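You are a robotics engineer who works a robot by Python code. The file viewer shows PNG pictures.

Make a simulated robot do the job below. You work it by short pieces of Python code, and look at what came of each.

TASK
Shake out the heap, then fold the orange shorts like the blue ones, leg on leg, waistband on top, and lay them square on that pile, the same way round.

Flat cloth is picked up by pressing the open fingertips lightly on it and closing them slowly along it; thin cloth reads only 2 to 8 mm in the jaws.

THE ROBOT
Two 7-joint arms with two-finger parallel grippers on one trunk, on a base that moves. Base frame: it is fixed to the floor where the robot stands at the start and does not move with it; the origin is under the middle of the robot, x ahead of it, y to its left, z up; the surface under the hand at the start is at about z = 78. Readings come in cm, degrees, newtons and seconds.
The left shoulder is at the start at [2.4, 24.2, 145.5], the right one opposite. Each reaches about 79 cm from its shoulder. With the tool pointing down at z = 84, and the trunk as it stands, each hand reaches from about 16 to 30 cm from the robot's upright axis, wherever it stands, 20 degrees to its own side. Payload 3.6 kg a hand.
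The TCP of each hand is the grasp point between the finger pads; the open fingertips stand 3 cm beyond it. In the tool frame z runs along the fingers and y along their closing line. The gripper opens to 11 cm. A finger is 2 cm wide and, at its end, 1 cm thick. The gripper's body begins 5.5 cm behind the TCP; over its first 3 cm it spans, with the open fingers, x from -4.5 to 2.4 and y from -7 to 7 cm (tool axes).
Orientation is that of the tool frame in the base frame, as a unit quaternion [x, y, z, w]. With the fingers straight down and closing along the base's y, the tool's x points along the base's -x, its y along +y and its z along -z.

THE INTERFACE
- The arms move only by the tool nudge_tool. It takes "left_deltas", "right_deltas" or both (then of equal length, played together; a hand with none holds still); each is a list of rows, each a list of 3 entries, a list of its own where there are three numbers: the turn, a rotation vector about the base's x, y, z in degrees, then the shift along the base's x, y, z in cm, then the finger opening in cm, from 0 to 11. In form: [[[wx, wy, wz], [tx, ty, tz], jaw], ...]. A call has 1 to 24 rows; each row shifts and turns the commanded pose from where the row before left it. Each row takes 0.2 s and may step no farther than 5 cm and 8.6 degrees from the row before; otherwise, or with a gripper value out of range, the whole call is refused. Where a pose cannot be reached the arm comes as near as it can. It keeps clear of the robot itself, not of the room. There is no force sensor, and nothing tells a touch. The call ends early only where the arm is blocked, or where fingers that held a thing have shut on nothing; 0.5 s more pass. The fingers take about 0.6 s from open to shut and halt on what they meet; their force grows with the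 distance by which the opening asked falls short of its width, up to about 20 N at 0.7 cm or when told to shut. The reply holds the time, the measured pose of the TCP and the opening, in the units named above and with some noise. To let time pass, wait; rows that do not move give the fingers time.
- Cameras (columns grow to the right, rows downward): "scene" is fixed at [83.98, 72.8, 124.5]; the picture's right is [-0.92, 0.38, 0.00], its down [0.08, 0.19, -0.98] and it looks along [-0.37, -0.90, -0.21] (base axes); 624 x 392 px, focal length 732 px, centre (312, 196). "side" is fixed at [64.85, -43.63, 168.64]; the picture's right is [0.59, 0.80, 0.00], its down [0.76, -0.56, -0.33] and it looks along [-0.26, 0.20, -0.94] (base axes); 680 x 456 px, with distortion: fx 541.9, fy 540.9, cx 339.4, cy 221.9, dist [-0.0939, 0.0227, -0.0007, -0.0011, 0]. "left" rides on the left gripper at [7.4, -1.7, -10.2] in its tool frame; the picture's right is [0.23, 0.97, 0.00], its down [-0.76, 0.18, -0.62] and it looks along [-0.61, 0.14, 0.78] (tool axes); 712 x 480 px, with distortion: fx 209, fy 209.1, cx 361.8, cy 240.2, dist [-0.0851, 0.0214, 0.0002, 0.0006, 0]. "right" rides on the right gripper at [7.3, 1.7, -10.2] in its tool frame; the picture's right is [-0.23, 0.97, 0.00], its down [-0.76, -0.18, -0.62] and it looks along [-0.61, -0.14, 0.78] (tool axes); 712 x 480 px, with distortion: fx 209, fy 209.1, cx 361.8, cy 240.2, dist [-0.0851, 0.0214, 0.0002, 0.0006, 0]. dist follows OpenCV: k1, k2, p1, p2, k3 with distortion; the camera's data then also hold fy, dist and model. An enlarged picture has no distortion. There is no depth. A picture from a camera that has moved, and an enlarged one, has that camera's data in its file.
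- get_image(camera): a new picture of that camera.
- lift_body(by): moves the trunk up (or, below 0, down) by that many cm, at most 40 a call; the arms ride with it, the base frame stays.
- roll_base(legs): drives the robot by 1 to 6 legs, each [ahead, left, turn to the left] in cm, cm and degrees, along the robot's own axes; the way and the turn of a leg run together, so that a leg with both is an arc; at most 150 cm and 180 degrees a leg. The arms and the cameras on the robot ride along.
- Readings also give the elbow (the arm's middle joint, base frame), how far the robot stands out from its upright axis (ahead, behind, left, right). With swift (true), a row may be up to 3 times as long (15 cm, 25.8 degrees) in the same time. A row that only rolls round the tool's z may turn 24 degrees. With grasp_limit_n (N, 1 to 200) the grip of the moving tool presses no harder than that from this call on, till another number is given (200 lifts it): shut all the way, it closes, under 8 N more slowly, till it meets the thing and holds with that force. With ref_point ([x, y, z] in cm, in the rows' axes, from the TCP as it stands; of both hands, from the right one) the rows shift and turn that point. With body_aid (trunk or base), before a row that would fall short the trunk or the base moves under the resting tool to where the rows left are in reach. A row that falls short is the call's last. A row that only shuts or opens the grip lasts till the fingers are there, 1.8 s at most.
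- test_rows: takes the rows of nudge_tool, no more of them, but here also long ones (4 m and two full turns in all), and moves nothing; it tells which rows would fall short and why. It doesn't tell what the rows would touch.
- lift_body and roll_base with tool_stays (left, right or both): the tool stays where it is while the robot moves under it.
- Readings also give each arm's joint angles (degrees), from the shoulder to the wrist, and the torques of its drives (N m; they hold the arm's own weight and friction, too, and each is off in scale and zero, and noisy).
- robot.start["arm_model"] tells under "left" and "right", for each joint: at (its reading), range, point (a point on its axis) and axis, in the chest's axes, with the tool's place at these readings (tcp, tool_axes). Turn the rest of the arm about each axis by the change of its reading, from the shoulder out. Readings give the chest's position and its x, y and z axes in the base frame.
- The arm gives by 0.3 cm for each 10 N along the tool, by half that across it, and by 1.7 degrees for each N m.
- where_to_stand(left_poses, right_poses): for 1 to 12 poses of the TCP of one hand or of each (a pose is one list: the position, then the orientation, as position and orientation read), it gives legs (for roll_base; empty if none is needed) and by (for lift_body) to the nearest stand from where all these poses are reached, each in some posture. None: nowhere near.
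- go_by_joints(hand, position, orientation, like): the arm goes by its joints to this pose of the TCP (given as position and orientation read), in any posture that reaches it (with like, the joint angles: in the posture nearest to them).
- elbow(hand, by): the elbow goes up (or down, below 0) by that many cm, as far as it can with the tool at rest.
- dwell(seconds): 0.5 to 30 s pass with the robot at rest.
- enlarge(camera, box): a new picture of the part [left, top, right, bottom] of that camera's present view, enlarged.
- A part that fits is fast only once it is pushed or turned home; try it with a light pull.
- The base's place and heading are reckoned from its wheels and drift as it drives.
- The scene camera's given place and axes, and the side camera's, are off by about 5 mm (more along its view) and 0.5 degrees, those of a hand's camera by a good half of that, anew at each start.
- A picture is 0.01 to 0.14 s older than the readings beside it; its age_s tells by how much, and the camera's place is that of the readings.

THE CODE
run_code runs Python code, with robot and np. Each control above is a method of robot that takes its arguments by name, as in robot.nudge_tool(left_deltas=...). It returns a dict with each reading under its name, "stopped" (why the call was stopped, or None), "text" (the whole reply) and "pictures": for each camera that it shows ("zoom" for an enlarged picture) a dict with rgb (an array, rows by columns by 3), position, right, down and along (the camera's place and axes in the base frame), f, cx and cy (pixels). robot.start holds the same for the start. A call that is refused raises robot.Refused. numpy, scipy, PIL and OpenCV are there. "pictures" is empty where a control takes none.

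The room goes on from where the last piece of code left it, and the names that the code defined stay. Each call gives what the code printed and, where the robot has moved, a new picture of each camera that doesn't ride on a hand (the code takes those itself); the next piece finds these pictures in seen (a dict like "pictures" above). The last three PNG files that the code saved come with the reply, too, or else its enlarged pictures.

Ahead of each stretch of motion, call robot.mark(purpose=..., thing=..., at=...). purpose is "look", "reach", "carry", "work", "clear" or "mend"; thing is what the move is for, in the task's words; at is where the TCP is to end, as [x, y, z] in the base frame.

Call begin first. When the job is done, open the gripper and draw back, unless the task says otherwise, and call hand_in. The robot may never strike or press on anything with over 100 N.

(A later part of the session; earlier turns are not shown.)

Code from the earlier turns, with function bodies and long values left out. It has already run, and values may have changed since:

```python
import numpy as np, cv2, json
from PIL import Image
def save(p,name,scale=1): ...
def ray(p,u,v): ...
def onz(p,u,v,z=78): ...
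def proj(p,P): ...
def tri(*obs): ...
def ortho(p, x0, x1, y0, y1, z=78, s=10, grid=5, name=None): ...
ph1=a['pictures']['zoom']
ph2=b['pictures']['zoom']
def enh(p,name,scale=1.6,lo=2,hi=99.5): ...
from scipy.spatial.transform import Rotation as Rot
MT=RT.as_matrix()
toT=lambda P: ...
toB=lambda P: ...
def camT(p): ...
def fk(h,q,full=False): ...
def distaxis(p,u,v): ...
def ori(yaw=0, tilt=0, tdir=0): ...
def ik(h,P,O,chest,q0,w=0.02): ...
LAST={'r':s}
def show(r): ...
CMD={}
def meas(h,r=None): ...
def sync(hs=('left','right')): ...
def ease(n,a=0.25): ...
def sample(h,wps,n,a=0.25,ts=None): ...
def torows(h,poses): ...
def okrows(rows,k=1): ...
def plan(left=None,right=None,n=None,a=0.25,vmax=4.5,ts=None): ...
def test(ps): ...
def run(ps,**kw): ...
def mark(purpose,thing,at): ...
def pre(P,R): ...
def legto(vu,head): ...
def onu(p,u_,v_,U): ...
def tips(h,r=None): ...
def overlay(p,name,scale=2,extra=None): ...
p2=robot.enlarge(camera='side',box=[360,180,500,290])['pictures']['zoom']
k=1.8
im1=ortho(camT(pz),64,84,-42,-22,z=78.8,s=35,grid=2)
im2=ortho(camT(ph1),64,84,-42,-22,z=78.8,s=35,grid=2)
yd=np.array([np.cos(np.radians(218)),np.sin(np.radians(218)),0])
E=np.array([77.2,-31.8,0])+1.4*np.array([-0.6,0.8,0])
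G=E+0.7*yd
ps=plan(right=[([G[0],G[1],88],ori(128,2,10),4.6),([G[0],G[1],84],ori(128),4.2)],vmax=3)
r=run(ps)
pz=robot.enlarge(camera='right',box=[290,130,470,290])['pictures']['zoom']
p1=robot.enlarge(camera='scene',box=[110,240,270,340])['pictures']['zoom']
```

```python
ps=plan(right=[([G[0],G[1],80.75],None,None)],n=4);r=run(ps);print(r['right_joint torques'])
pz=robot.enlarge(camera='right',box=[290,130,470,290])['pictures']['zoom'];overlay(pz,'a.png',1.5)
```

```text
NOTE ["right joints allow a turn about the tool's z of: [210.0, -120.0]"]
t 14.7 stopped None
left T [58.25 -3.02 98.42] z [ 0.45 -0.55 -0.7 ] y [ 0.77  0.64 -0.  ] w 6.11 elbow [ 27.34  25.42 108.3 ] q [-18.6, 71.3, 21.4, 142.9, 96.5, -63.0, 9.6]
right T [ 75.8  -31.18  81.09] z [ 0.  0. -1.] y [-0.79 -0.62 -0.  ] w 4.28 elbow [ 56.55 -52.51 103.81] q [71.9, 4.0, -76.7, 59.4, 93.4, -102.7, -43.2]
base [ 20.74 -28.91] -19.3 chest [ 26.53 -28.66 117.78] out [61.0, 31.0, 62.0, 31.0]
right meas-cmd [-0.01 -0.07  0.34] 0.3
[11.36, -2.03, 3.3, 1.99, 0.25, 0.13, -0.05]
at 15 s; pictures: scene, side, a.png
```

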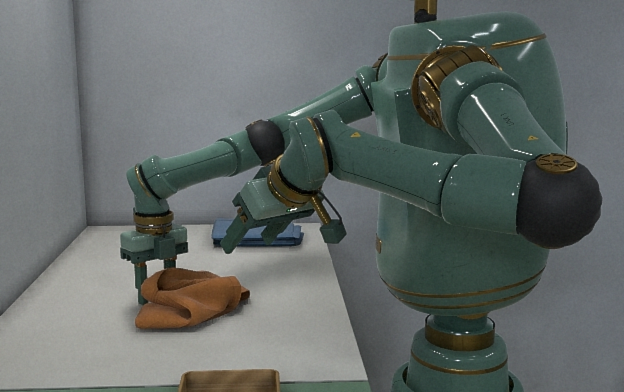

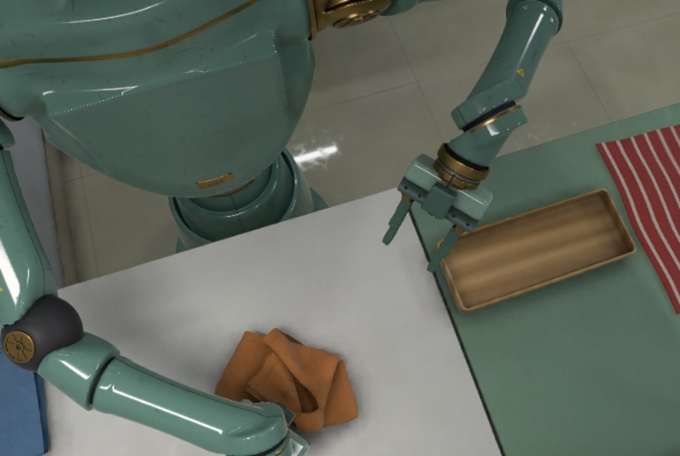

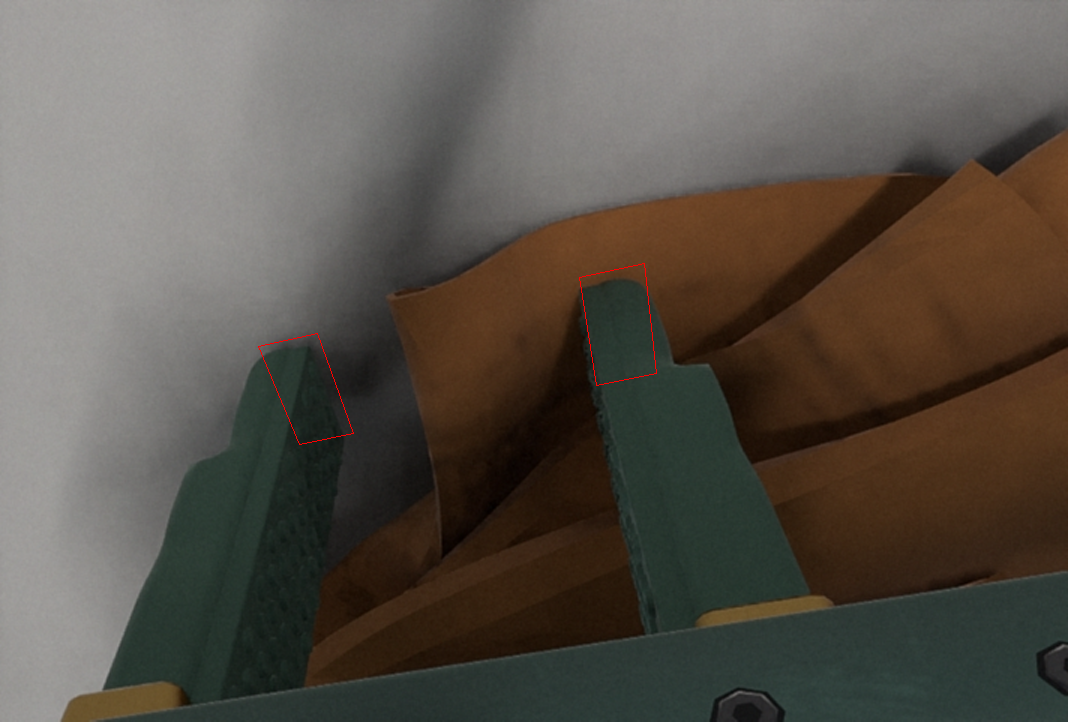

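```python
G2=G+0.5*yd
ps=plan(right=[([G2[0],G2[1],80.92],None,0.0)],n=8,a=0)
ps['right']+= [ps['right'][-1]]*2
r=run(ps)
pz=robot.enlarge(camera='right',box=[290,130,470,290])['pictures']['zoom'];save(pz,'a.png',1.5)
```

```text
NOTE ["right joints allow a turn about the tool's z of: [210.0, -130.0]"]
t 22.7 stopped None
left T [58.29 -2.99 98.39] z [ 0.45 -0.55 -0.7 ] y [ 0.77  0.64 -0.  ] w 6.11 elbow [ 27.33  25.42 108.2 ] q [-18.6, 71.3, 21.4, 142.9, 96.6, -63.1, 9.6]
right T [ 75.46 -31.37  81.07] z [ 0.  0. -1.] y [-0.79 -0.62 -0.  ] w 0.62 elbow [ 56.39 -52.98 103.69] q [71.6, 5.0, -77.0, 61.5, 93.4, -103.2, -42.0]
base [ 20.74 -28.91] -19.2 chest [ 26.58 -28.64 117.77] out [61.0, 31.0, 62.0, 31.0]
right meas-cmd [0.04 0.05 0.15] 0.3
at 23 s; pictures: scene, side, a.png
```

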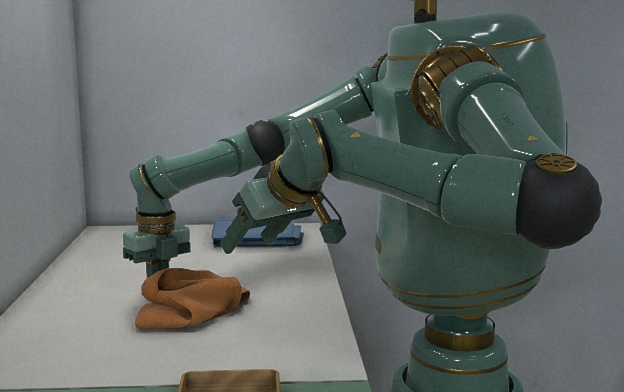

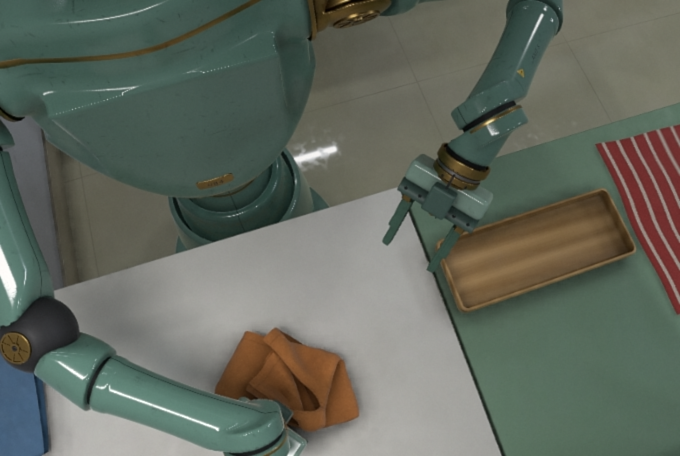

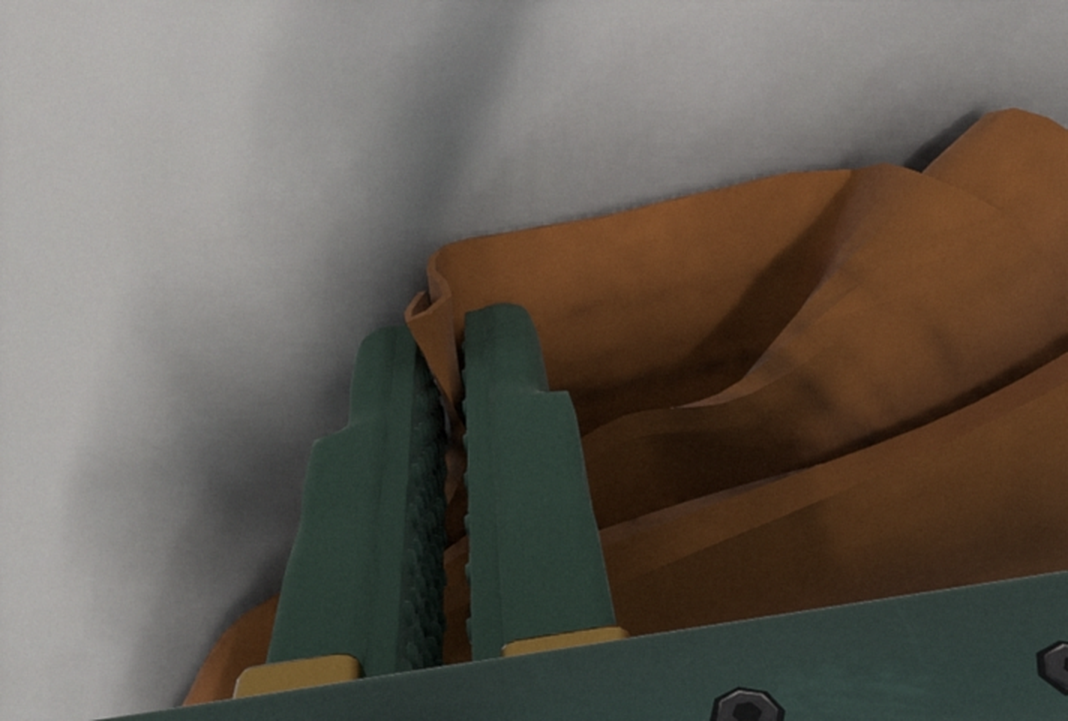

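```python
def chestT(r=None):
    r=r or LAST['r'];return toT(r['chest position']),MT.T@np.array(r['chest axes']).T
def sim(h,poses,w=0.02):
    c,C=chestT();q=np.array(LAST['r'][h+'_joint angles'],float);out=[]
    for P,R,j in poses:
        q,e=ik(h,C.T@(P-c),C.T@R.as_matrix(),np.zeros(3),q,w);out.append((q,e,C@fk(h,q,True)[2][3]+c))
    return out
W=[([74,-31,90],ori(105,5,60),0),([68,-31,107],ori(20,30,70),0),([65,-35,127],ori(-85,62,88),0)]
ps=plan(right=W,a=0.15);test(ps)
for q,e,el in sim('right',ps['right'])[::4]: print(q.round(0),round(e,2),el)
```

```text
31 rows: every row is in reach
[  72.    6.  -77.   63.   94. -104.  -39.] 0.0 [ 56.52 -53.37 103.93]
[  80.   13.  -77.   80.  105. -109.   -5.] 0.0 [ 57.78 -57.1  107.84]
[  86.   20.  -75.   92.  115. -104.   29.] 0.0 [ 57.86 -61.22 111.48]
[ 90.  27. -73. 104. 115. -95.  63.] 0.0 [ 56.95 -64.99 114.05]
[ 97.  31. -73. 108. 121. -89.  94.] 0.0 [ 56.25 -66.93 117.55]
[103.  35. -72. 104. 138. -85. 115.] 0.0 [ 55.14 -68.69 120.39]
[108.  41. -72. 104. 148. -76. 138.] 0.0 [ 53.09 -71.34 122.28]
[113.  46. -74. 106. 152. -67. 158.] 0.0 [ 50.73 -73.71 123.88]
at 23 s; pictures: scene, side
```

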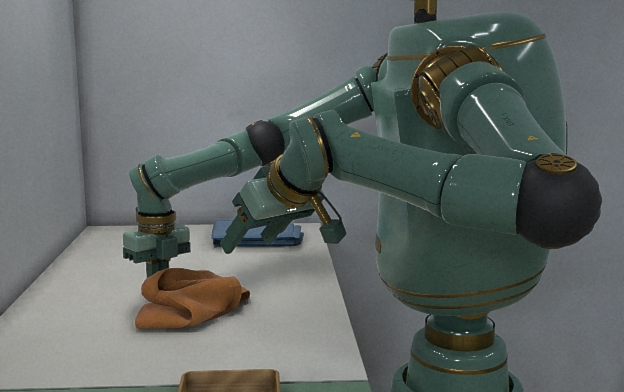

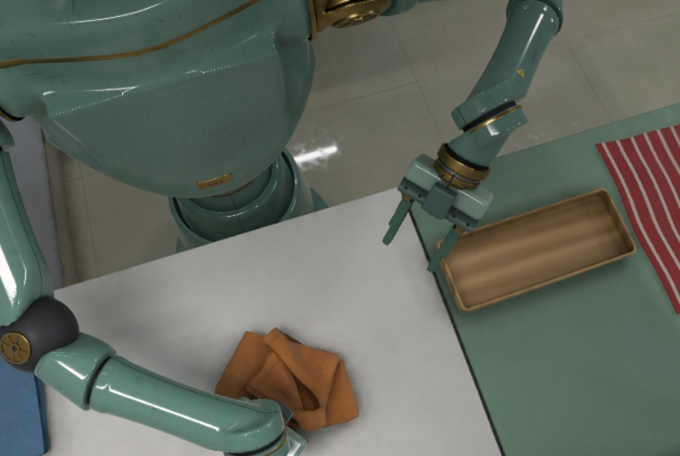

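```python
W=[([74,-31,90],ori(105,5,60),0),([69,-31,107],ori(20,30,70),0),([66,-35,128],ori(-78,62,86),0)]
ps=plan(right=W,a=0.15,n=24);print(max(np.linalg.norm(x[0]) for x in torows('right',ps['right'])))
mark('work','shake out the orange shorts: lift by the waistband corner',[66,-35,128])
r=run(ps,swift=True)
pl=robot.get_image(camera='left')['pictures']['left'];save(pl,'l.png',1.5)
pr=robot.get_image(camera='right')['pictures']['right'];save(pr,'r.png',1.5)
```

```text
10.392961459149083
NOTE ["right joints allow a turn about the tool's z of: [30.0, -360.0]"]
t 27.9 stopped None
left T [58.29 -3.   98.4 ] z [ 0.45 -0.55 -0.7 ] y [ 0.77  0.64 -0.  ] w 6.11 elbow [ 27.33  25.42 108.2 ] q [-18.6, 71.3, 21.4, 142.9, 96.6, -63.1, 9.6]
right T [ 65.98 -35.03 127.96] z [ 0.06  0.88 -0.47] y [0.97 0.06 0.24] w 0.31 elbow [ 50.78 -73.63 124.19] q [113.1, 46.0, -71.5, 104.5, 150.3, -67.0, 157.8]
base [ 20.74 -28.91] -19.2 chest [ 26.6  -28.67 117.76] out [51.0, 31.0, 62.0, 52.0]
right meas-cmd [-0.02 -0.03 -0.04] 0.2
at 29 s; pictures: scene, side, l.png, r.png
```

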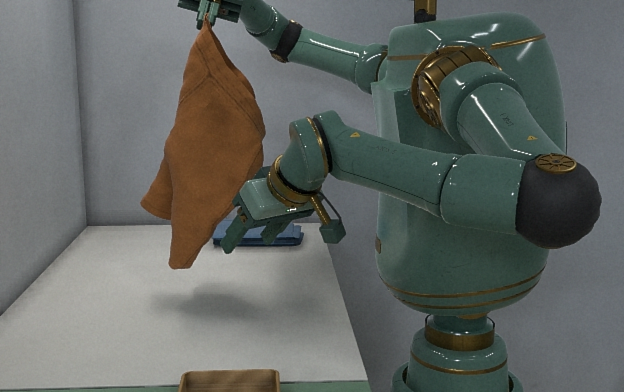

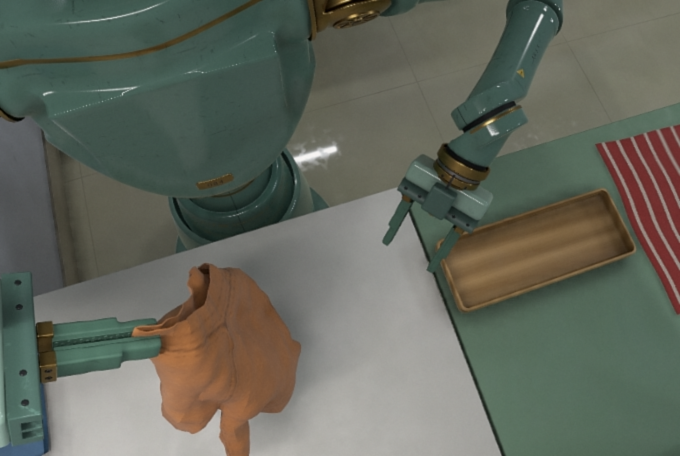

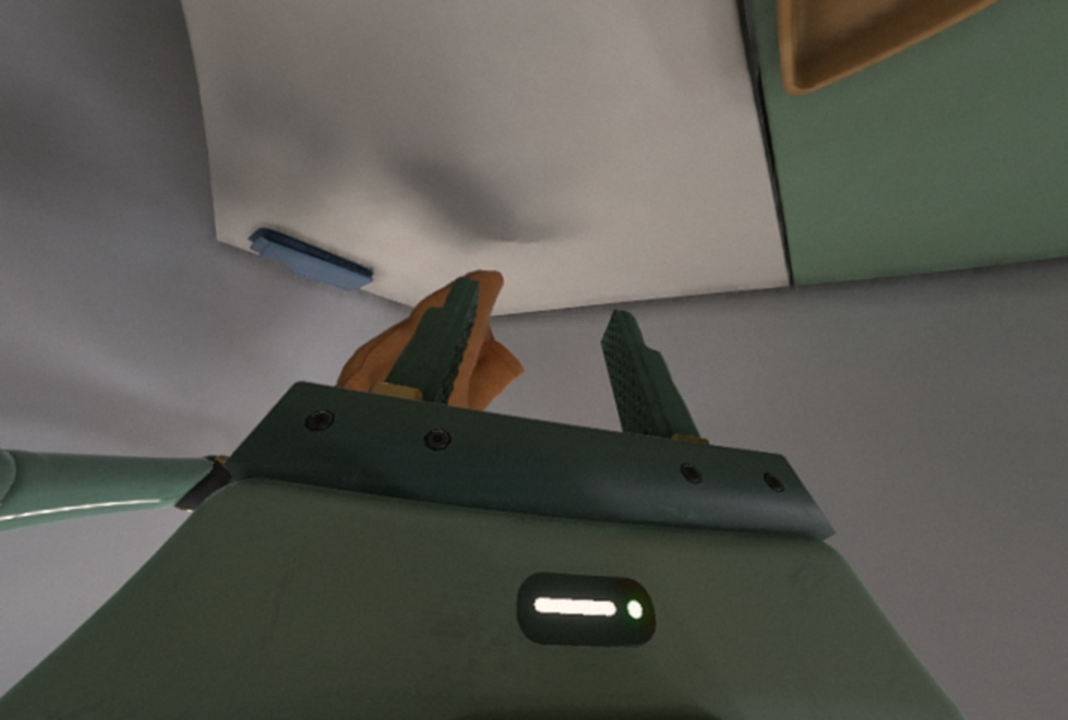

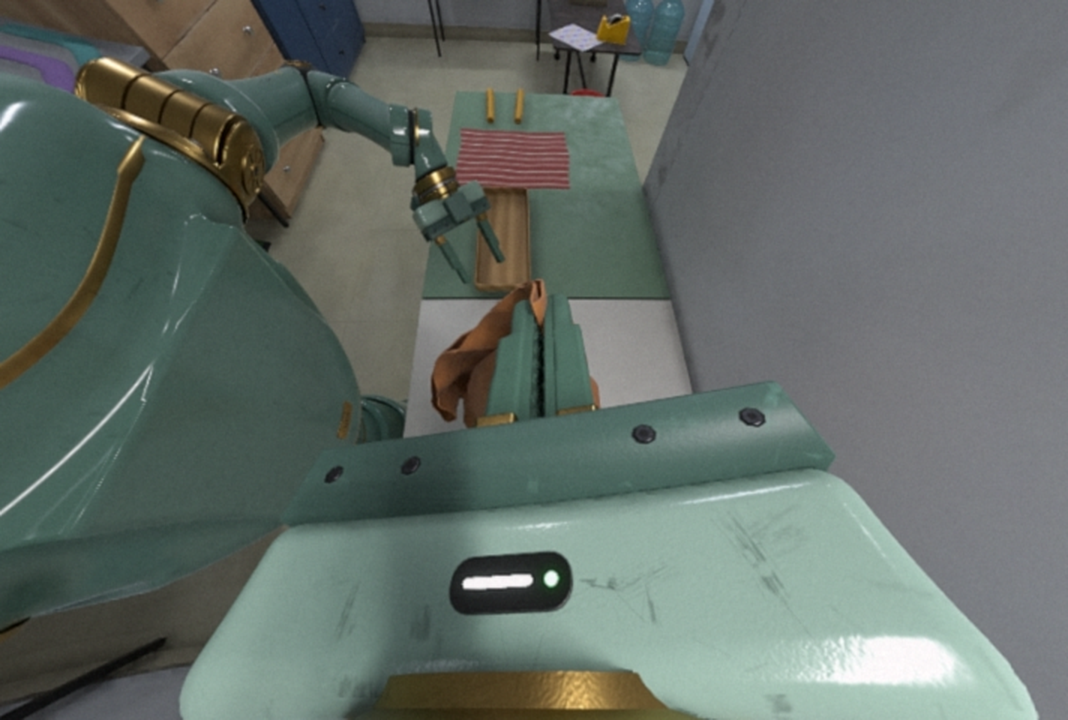

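```python
q1=robot.enlarge(camera='scene',box=[120,10,300,200])['pictures']['zoom'];enh(q1,'a.png',2.4)
q2=robot.enlarge(camera='side',box=[120,245,320,456])['pictures']['zoom'];enh(q2,'b.png',2.2)
q3=robot.enlarge(camera='right',box=[275,175,410,295])['pictures']['zoom'];enh(q3,'c.png',1.8)
```

```text
at 34 s; pictures: a.png, b.png, c.png
```

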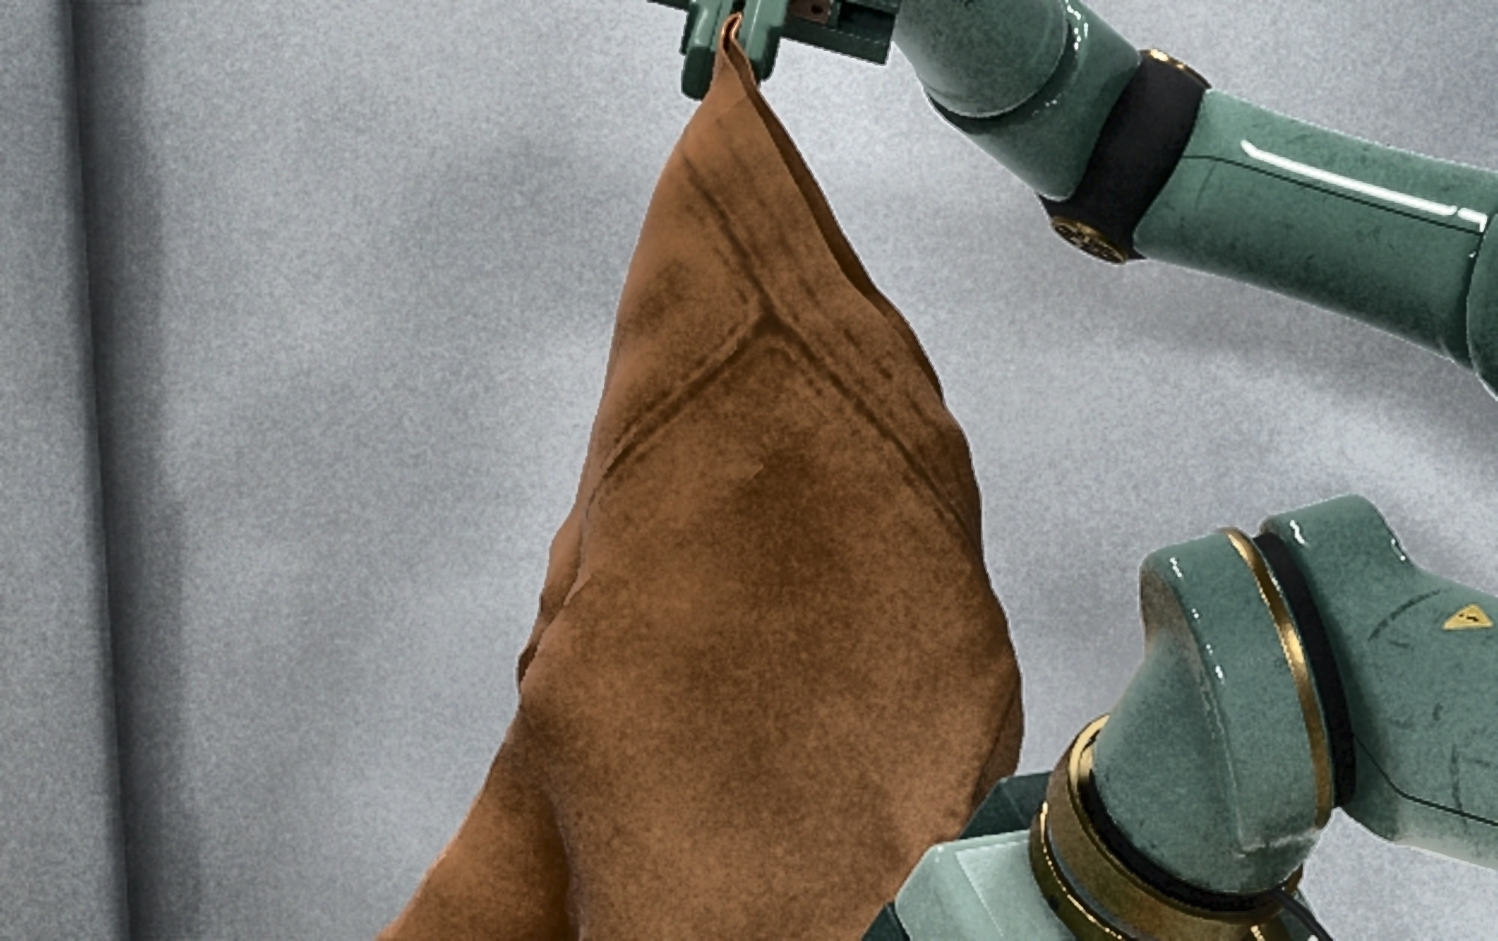

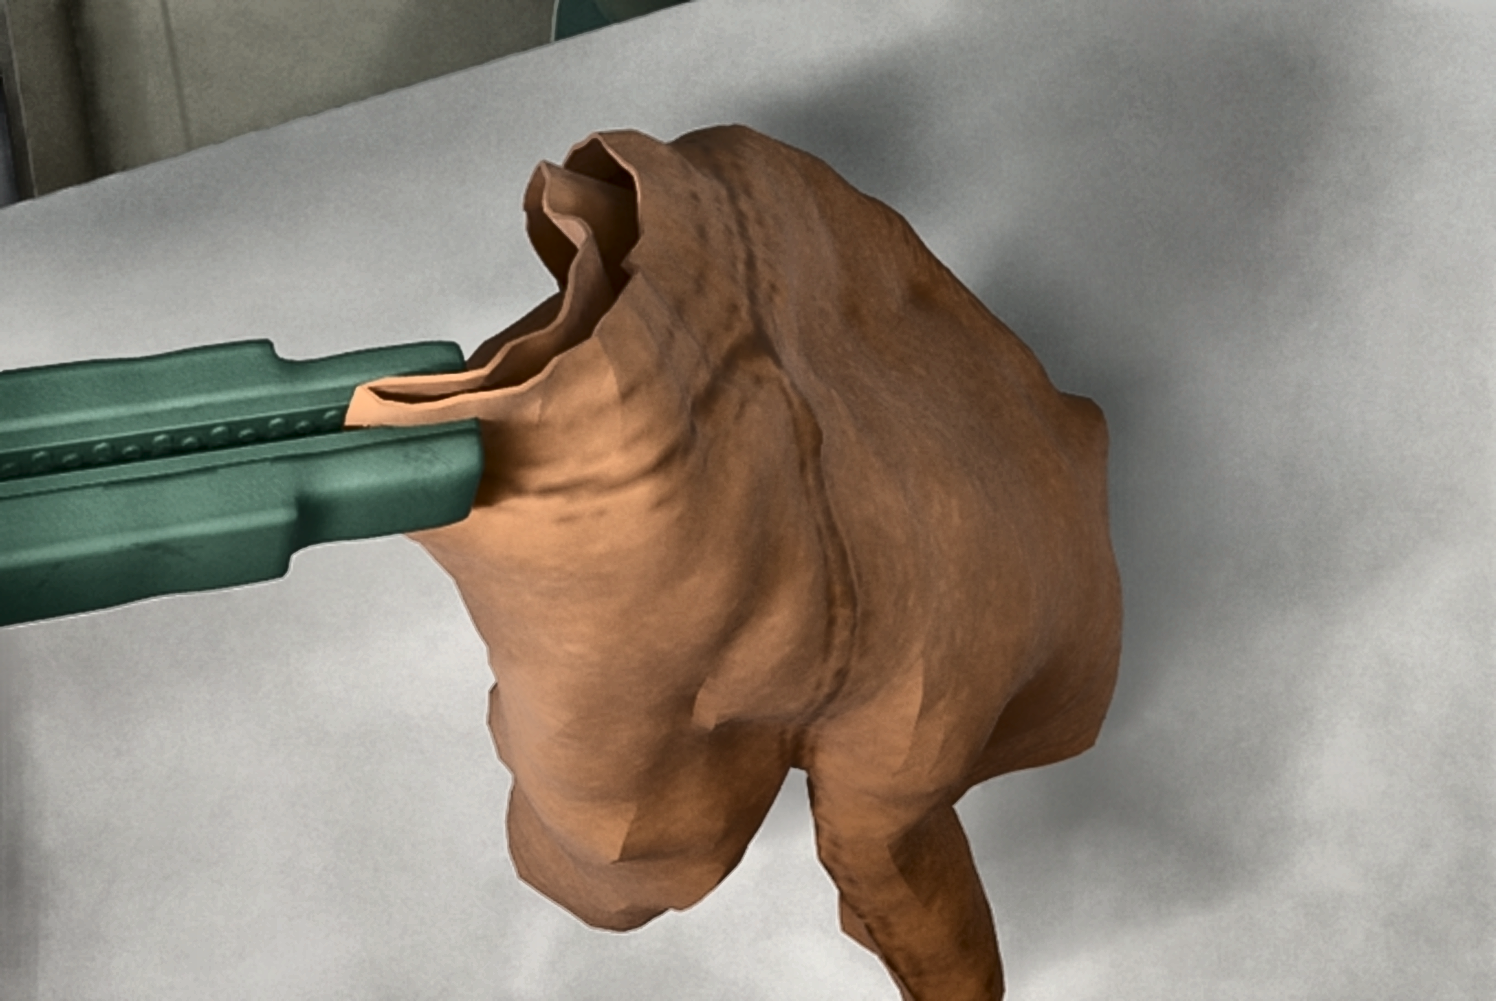

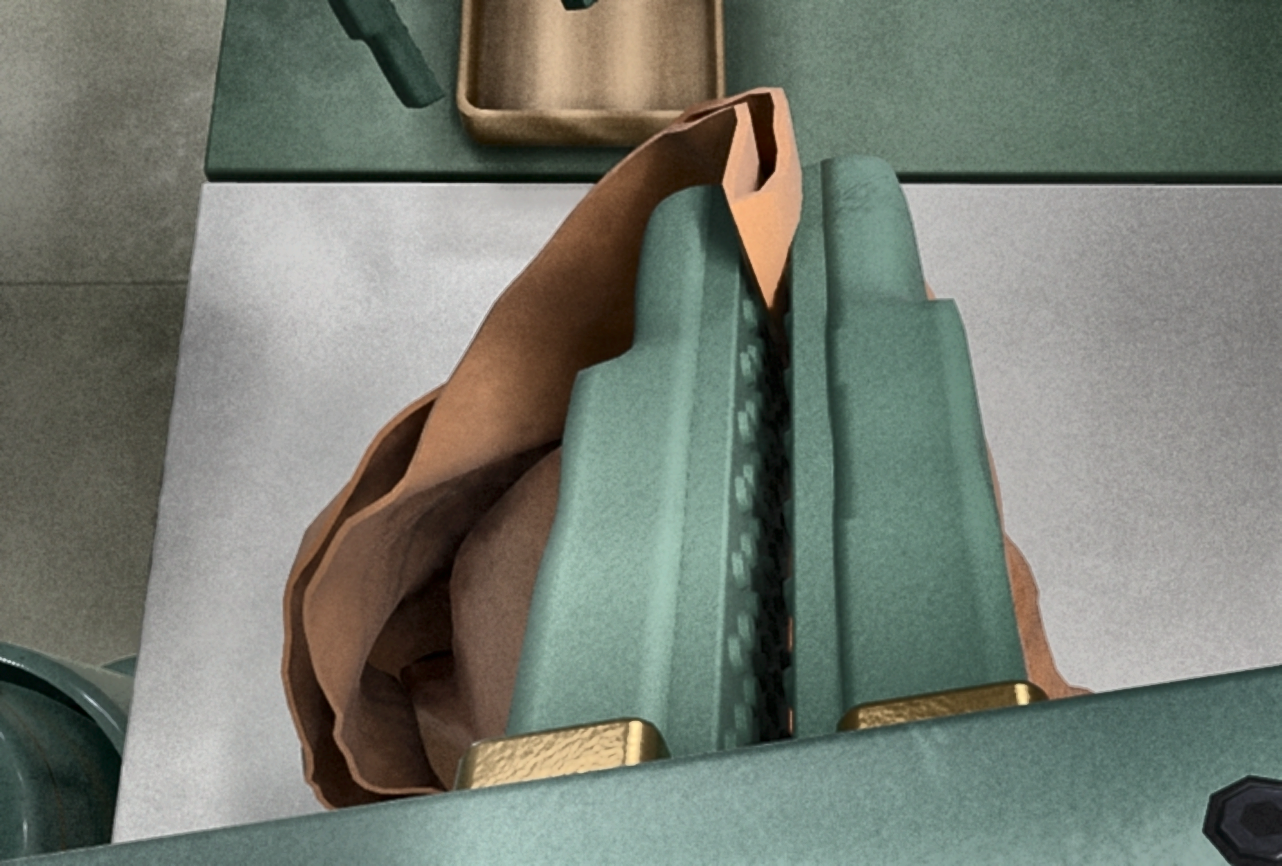

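```python
def rz(d): return Rot.from_euler('z',d,degrees=True)
R0=CMD['right'][1]
for d,P in ((-86,[76,-30,126]),(-105,[76,-32,126]),(-120,[76,-34,126]),(-135,[74,-38,126])):
    ps=plan(right=[(P,rz(d)*R0,0)],a=0.3);test(ps)
    for q,e,el in sim('right',ps['right'])[3::4]: print(q.round(0),round(e,2),el)
```

```text
14 rows: right hand would fall short: row 7, 8, 9, 10, 11, 12, 13 (row 7: joint 1, 7 at its end (1 is at the shoulder); short by 0.5 cm and 5.0 degrees; another posture of the arm reaches the last pose; with body_aid the robot looks for a place from which the rows are in reach)
[134.  47. -97. 112. 135. -43. 170.] 0.0 [ 47.37 -73.9  130.69]
[ 168.   17. -145.  109.  152.   -5.  170.] 4.46 [ 41.34 -60.23 145.01]
[ 164.   12. -145.   98.  162.   -9.  170.] 16.17 [ 43.36 -57.68 144.54]
17 rows: right hand would fall short: row 7, 8, 9, 10, 11, 12, 13, 14, 15, 16 (row 7: joint 1, 7 at its end (1 is at the shoulder); short by 0.1 cm and 3.0 degrees; another posture of the arm reaches the last pose; with body_aid the robot looks for a place from which the rows are in reach)
[129.  49. -90. 112. 136. -48. 170.] 0.0 [ 47.92 -74.49 128.79]
[ 168.   24. -143.  111.  148.   -8.  170.] 4.38 [ 40.85 -63.81 144.02]
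[ 166.   15. -145.   99.  162.  -12.  170.] 17.11 [ 42.35 -59.58 144.68]
[ 158.   16. -145.   91.  162.  -10.  170.] 26.98 [ 46.12 -59.99 142.25]
19 rows: right hand would fall short: row 8, 9, 10, 11, 12, 13, 14, 15, 16, 17, 18 (row 8: joint 1, 7 at its end (1 is at the shoulder); short by 0.5 cm and 8.0 degrees; another posture of the arm reaches the last pose; with body_aid the robot looks for a place from which the rows are in reach)
[126.  49. -87. 112. 136. -50. 170.] 0.0 [ 48.07 -74.73 128.05]
[ 168.   27. -142.  113.  146.  -10.  170.] 4.41 [ 40.54 -65.63 143.34]
[ 167.   18. -145.  100.  162.  -14.  170.] 17.18 [ 41.6  -60.88 144.7 ]
[ 156.   19. -145.   89.  162.  -12.  170.] 30.47 [ 46.53 -61.68 141.39]
22 rows: right hand would fall short: row 8, 9, 10, 11, 12, 13, 14, 15, 16, 17, 18, 19, 20 (row 8: joint 1, 7 at its end (1 is at the shoulder); short by 0.4 cm and 8.0 degrees; another posture of the arm reaches the last pose; with body_aid the robot looks for a place from which the rows are in reach)
[122.  50. -82. 112. 137. -54. 170.] 0.0 [ 48.47 -74.98 126.67]
[ 168.   34. -139.  116.  143.  -15.  170.] 3.54 [ 39.79 -69.03 141.73]
[ 168.   22. -145.  103.  160.  -17.  170.] 15.44 [ 41.01 -63.1  144.22]
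[ 160.   24. -145.   91.  162.  -18.  170.] 30.15 [ 44.63 -64.02 141.78]
[ 151.   26. -145.   86.  162.   -8.  170.] 39.65 [ 47.91 -65.32 138.5 ]
at 38 s; pictures: scene, side
```

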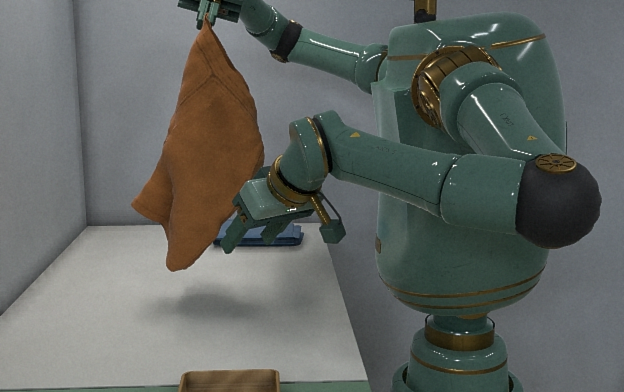

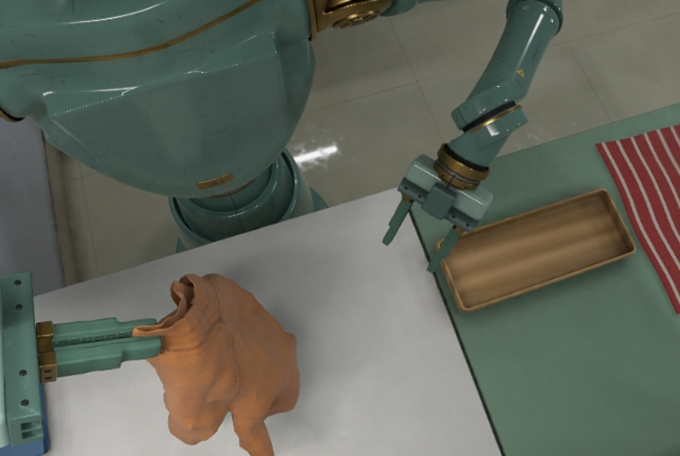

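```python
for R,P in ((ori(-90,65,0),[76,-32,125]),(ori(-105,65,-15),[76,-34,125]),(ori(-120,65,-30),[76,-36,125]),(ori(-120,60,-10),[76,-34,125]),(ori(-130,65,-45),[74,-40,125])):
    ps=plan(right=[(P,R,0)],a=0.3);test(ps)
    for q,e,el in sim('right',ps['right'])[3::4]: print(q.round(0),round(e,2),el)
q2=robot.enlarge(camera='side',box=[120,245,320,456])['pictures']['zoom'];enh(q2,'b.png',2.2)
q3=robot.enlarge(camera='right',box=[275,175,410,295])['pictures']['zoom'];enh(q3,'c.png',1.8)
```

```text
13 rows: right hand would fall short: row 9, 10, 11, 12 (row 9: joint 1, 7 at its end (1 is at the shoulder); short by 0.9 cm and 7.0 degrees; another posture of the arm reaches the last pose; with body_aid the robot looks for a place from which the rows are in reach)
[122.  43. -79. 107. 131. -66. 169.] 0.0 [ 50.59 -72.39 127.61]
[ 168.   18. -135.  108.  121.  -31.  170.] 1.21 [ 40.99 -60.91 144.98]
[ 168.   -3. -145.   92.  124.  -37.  170.] 6.96 [ 41.68 -49.46 145.62]
14 rows: right hand would fall short: row 8, 9, 10, 11, 12, 13 (row 8: joint 1, 7 at its end (1 is at the shoulder); short by 0.5 cm and 5.0 degrees; another posture of the arm reaches the last pose; with body_aid the robot looks for a place from which the rows are in reach)
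[125.  44. -82. 108. 133. -65. 170.] 0.0 [ 49.72 -72.8  128.63]
[ 168.   19. -135.  106.  130.  -38.  170.] 2.25 [ 40.95 -61.24 144.9 ]
[ 168.   -4. -145.   86.  137.  -50.  170.] 8.95 [ 41.66 -48.95 145.57]
16 rows: right hand would fall short: row 8, 9, 10, 11, 12, 13, 14 (row 8: joint 1, 7 at its end (1 is at the shoulder); short by 0.1 cm and 3.0 degrees; another posture of the arm reaches the last pose; with body_aid the robot looks for a place from which the rows are in reach)
[125.  45. -82. 107. 136. -65. 170.] 0.0 [ 49.46 -73.19 128.43]
[ 168.   22. -134.  106.  137.  -42.  170.] 1.99 [ 40.72 -62.9  144.44]
[ 168.   -1. -145.   85.  145.  -56.  170.] 9.69 [ 41.71 -50.53 145.72]
[ 168.   -6. -145.   79.  144.  -67.  170.] 14.74 [ 41.62 -47.98 145.44]
13 rows: right hand would fall short: row 7, 8, 9, 10, 11, 12 (row 7: joint 1, 7 at its end (1 is at the shoulder); short by 0.3 cm and 3.0 degrees; another posture of the arm reaches the last pose; with body_aid the robot looks for a place from which the rows are in reach)
[132.  45. -92. 109. 133. -56. 170.] 0.0 [ 48.24 -73.1  130.65]
[ 168.   16. -140.  102.  137.  -32.  170.] 4.08 [ 41.25 -59.73 145.18]
[ 168.    1. -145.   86.  146.  -47.  170.] 11.42 [ 41.72 -51.57 145.78]
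18 rows: right hand would fall short: row 9, 10, 11, 12, 13, 14, 15, 16 (row 9: joint 1, 7 at its end (1 is at the shoulder); short by 0.6 cm and 8.0 degrees; another posture of the arm reaches the last pose; with body_aid the robot looks for a place from which the rows are in reach)
[124.  46. -81. 107. 139. -67. 170.] 0.0 [ 49.32 -73.57 127.96]
[ 168.   28. -132.  107.  141.  -48.  170.] 1.56 [ 40.27 -65.46 143.55]
[ 168.    3. -145.   87.  150.  -60.  170.] 9.36 [ 41.71 -53.18 145.81]
[ 168.   -2. -145.   78.  147.  -76.  170.] 16.82 [ 41.7  -50.09 145.68]
at 38 s; pictures: scene, side, b.png, c.png
```

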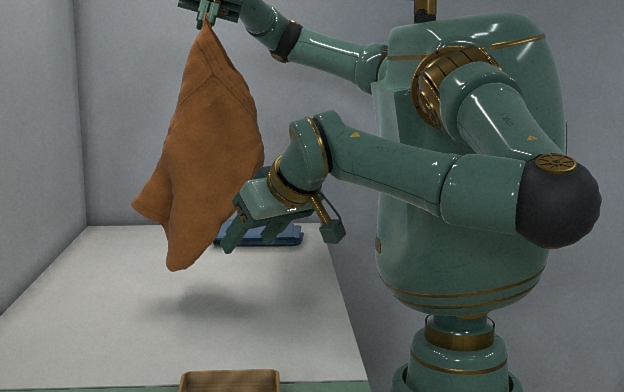

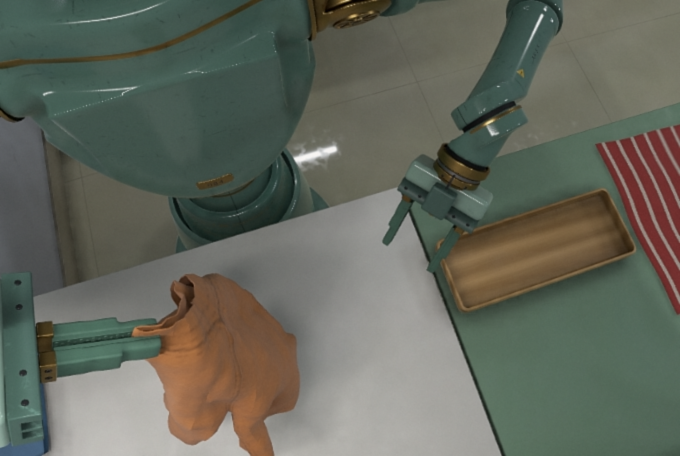

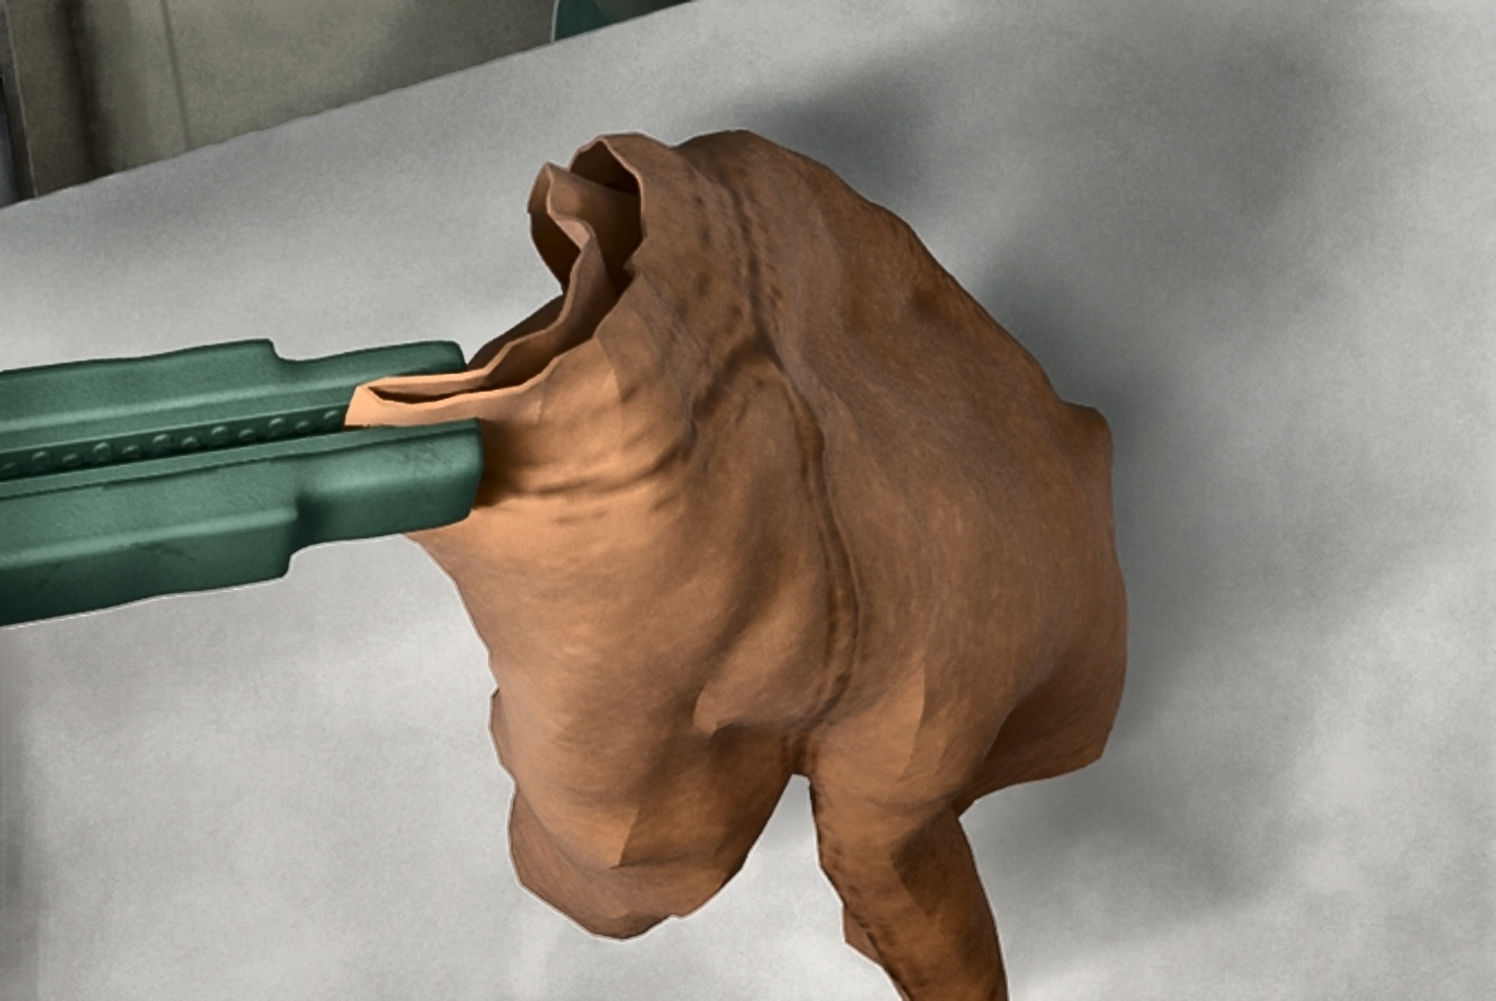

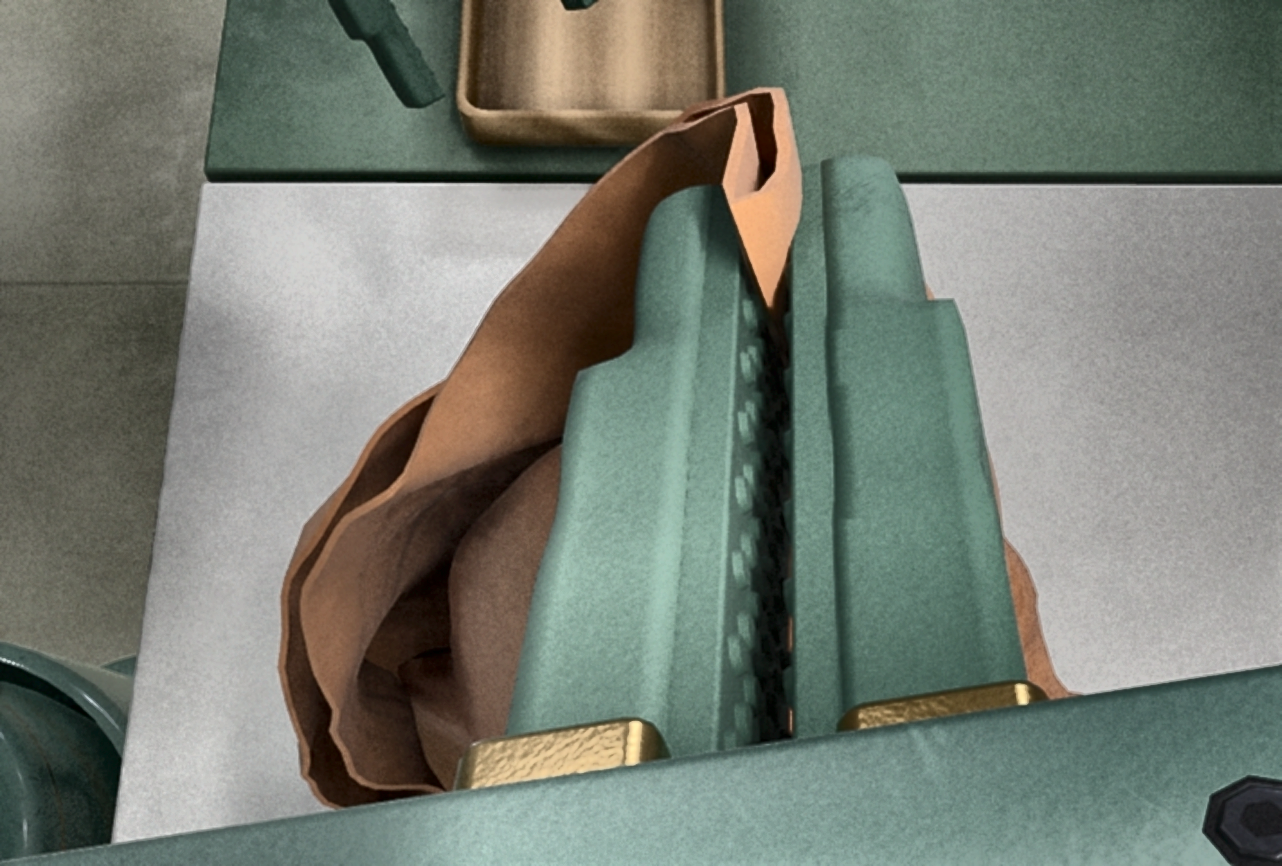

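```python
for P,t in (([60,-32,123],0),([62,-34,122],10),([60,-36,122],15)):
    W=[([P[0]+2,P[1],P[2]+1],ori(-20,t+15,70),0),(P,ori(70,t,45),0)]
    ps=plan(right=W,a=0.2);test(ps)
    for q,e,el in sim('right',ps['right'])[3::4]: print(q.round(0),round(e,2),el)
```

```text
24 rows: right hand would fall short: row 18, 19, 23 (row 18: joint 5 at its end (1 is at the shoulder); short by 0.2 cm and 8.0 degrees; another posture of the arm reaches the last pose; with body_aid the robot looks for a place from which the rows are in reach)
[116.  41. -73. 101. 153. -79. 152.] 0.0 [ 52.14 -71.41 125.75]
[123.  31. -76.  98. 155. -99. 144.] 0.0 [ 53.68 -66.62 129.65]
[ 127.   23.  -78.   98.  157. -115.  132.] 0.0 [ 54.15 -62.77 132.16]
[ 127.   21.  -79.   96.  162. -120.  103.] 0.35 [ 54.5  -61.55 132.31]
[ 130.   19.  -83.   98.  162. -120.   70.] 1.87 [ 54.04 -60.66 133.56]
[ 132.   18.  -86.   98.  162. -119.   53.] 2.23 [ 53.58 -60.1  134.52]
24 rows: every row is in reach
[114.  43. -72. 102. 151. -77. 150.] 0.0 [ 51.85 -72.09 124.98]
[119.  36. -74. 102. 149. -94. 138.] 0.0 [ 53.21 -69.1  127.31]
[ 121.   31.  -74.  103.  147. -107.  123.] 0.0 [ 54.07 -66.64 128.77]
[ 118.   27.  -70.  101.  153. -119.   99.] 0.0 [ 55.34 -64.66 128.01]
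[ 117.   23.  -67.  101.  157. -132.   79.] 0.0 [ 56.27 -62.72 127.59]
[ 116.   21.  -65.  102.  159. -138.   69.] 0.0 [ 56.64 -61.85 127.38]
24 rows: every row is in reach
[114.  45. -71. 105. 150. -76. 150.] 0.0 [ 51.18 -73.   124.65]
[117.  42. -72. 109. 147. -90. 137.] 0.0 [ 51.72 -71.68 126.32]
[ 119.   38.  -71.  111.  146. -102.  121.] 0.0 [ 52.57 -69.93 127.51]
[ 117.   33.  -67.  110.  151. -114.   99.] 0.0 [ 53.95 -67.98 127.21]
[ 116.   29.  -64.  111.  154. -126.   78.] 0.0 [ 55.08 -66.   127.06]
[ 115.   27.  -63.  111.  156. -132.   68.] 0.0 [ 55.58 -65.07 126.87]
at 38 s; pictures: scene, side
```

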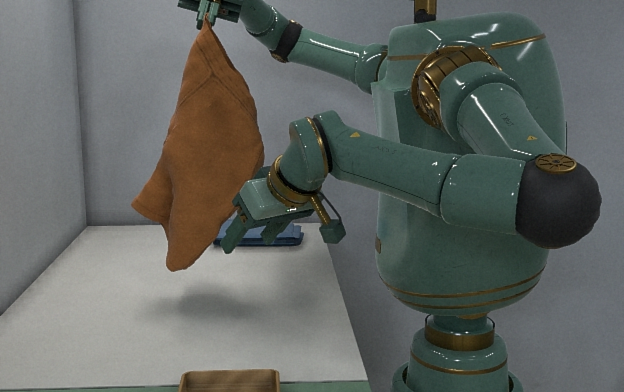

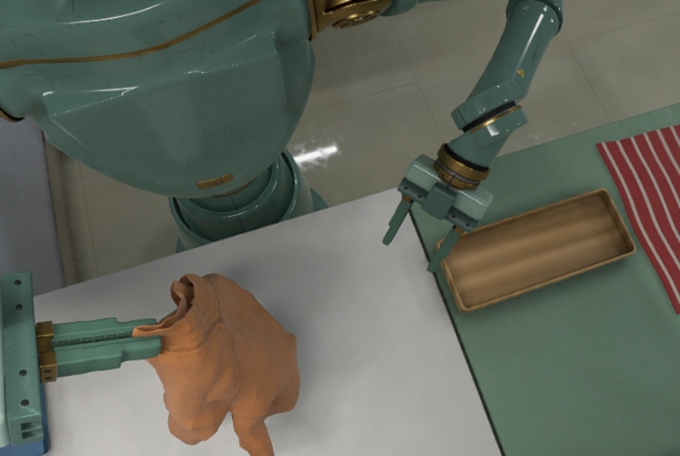

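```python
W=[([63,-36,126],ori(-20,32,75),0),([61,-36,124],ori(70,17,55),0)]
ps=plan(right=W,a=0.25,n=24);rr=test(ps)
if 'every row' in rr['text']:
    mark('work','orange shorts: turn the free waistband corner to the left hand',[61,-36,124])
    r=run(ps,swift=True)
    r=robot.dwell(seconds=2);LAST['r']=r
    q1=robot.enlarge(camera='scene',box=[110,30,320,240])['pictures']['zoom'];enh(q1,'a.png',2.4)
    q2=robot.enlarge(camera='side',box=[120,245,360,456])['pictures']['zoom'];enh(q2,'b.png',2.2)
    pr=robot.get_image(camera='right')['pictures']['right'];save(pr,'r.png',1.5)
```

```text
24 rows: every row is in reach
NOTE ["right joints allow a turn about the tool's z of: [150.0, -250.0]"]
t 43.7 stopped None
left T [58.31 -2.99 98.38] z [ 0.45 -0.55 -0.7 ] y [ 0.77  0.64 -0.  ] w 6.11 elbow [ 27.26  25.4  108.4 ] q [-18.5, 71.3, 20.8, 142.7, 96.2, -62.8, 9.4]
right T [ 60.9  -36.05 123.96] z [ 0.17  0.24 -0.96] y [-0.93  0.36 -0.08] w 0.31 elbow [ 55.44 -65.26 127.19] q [115.4, 27.5, -60.9, 107.6, 156.2, -131.8, 65.5]
base [ 20.74 -28.91] -19.2 chest [ 26.58 -28.65 117.94] out [45.0, 31.0, 62.0, 43.0]
right meas-cmd [-0.1  -0.05 -0.04] 0.4
at 46 s; pictures: scene, side, a.png, b.png, r.png
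```

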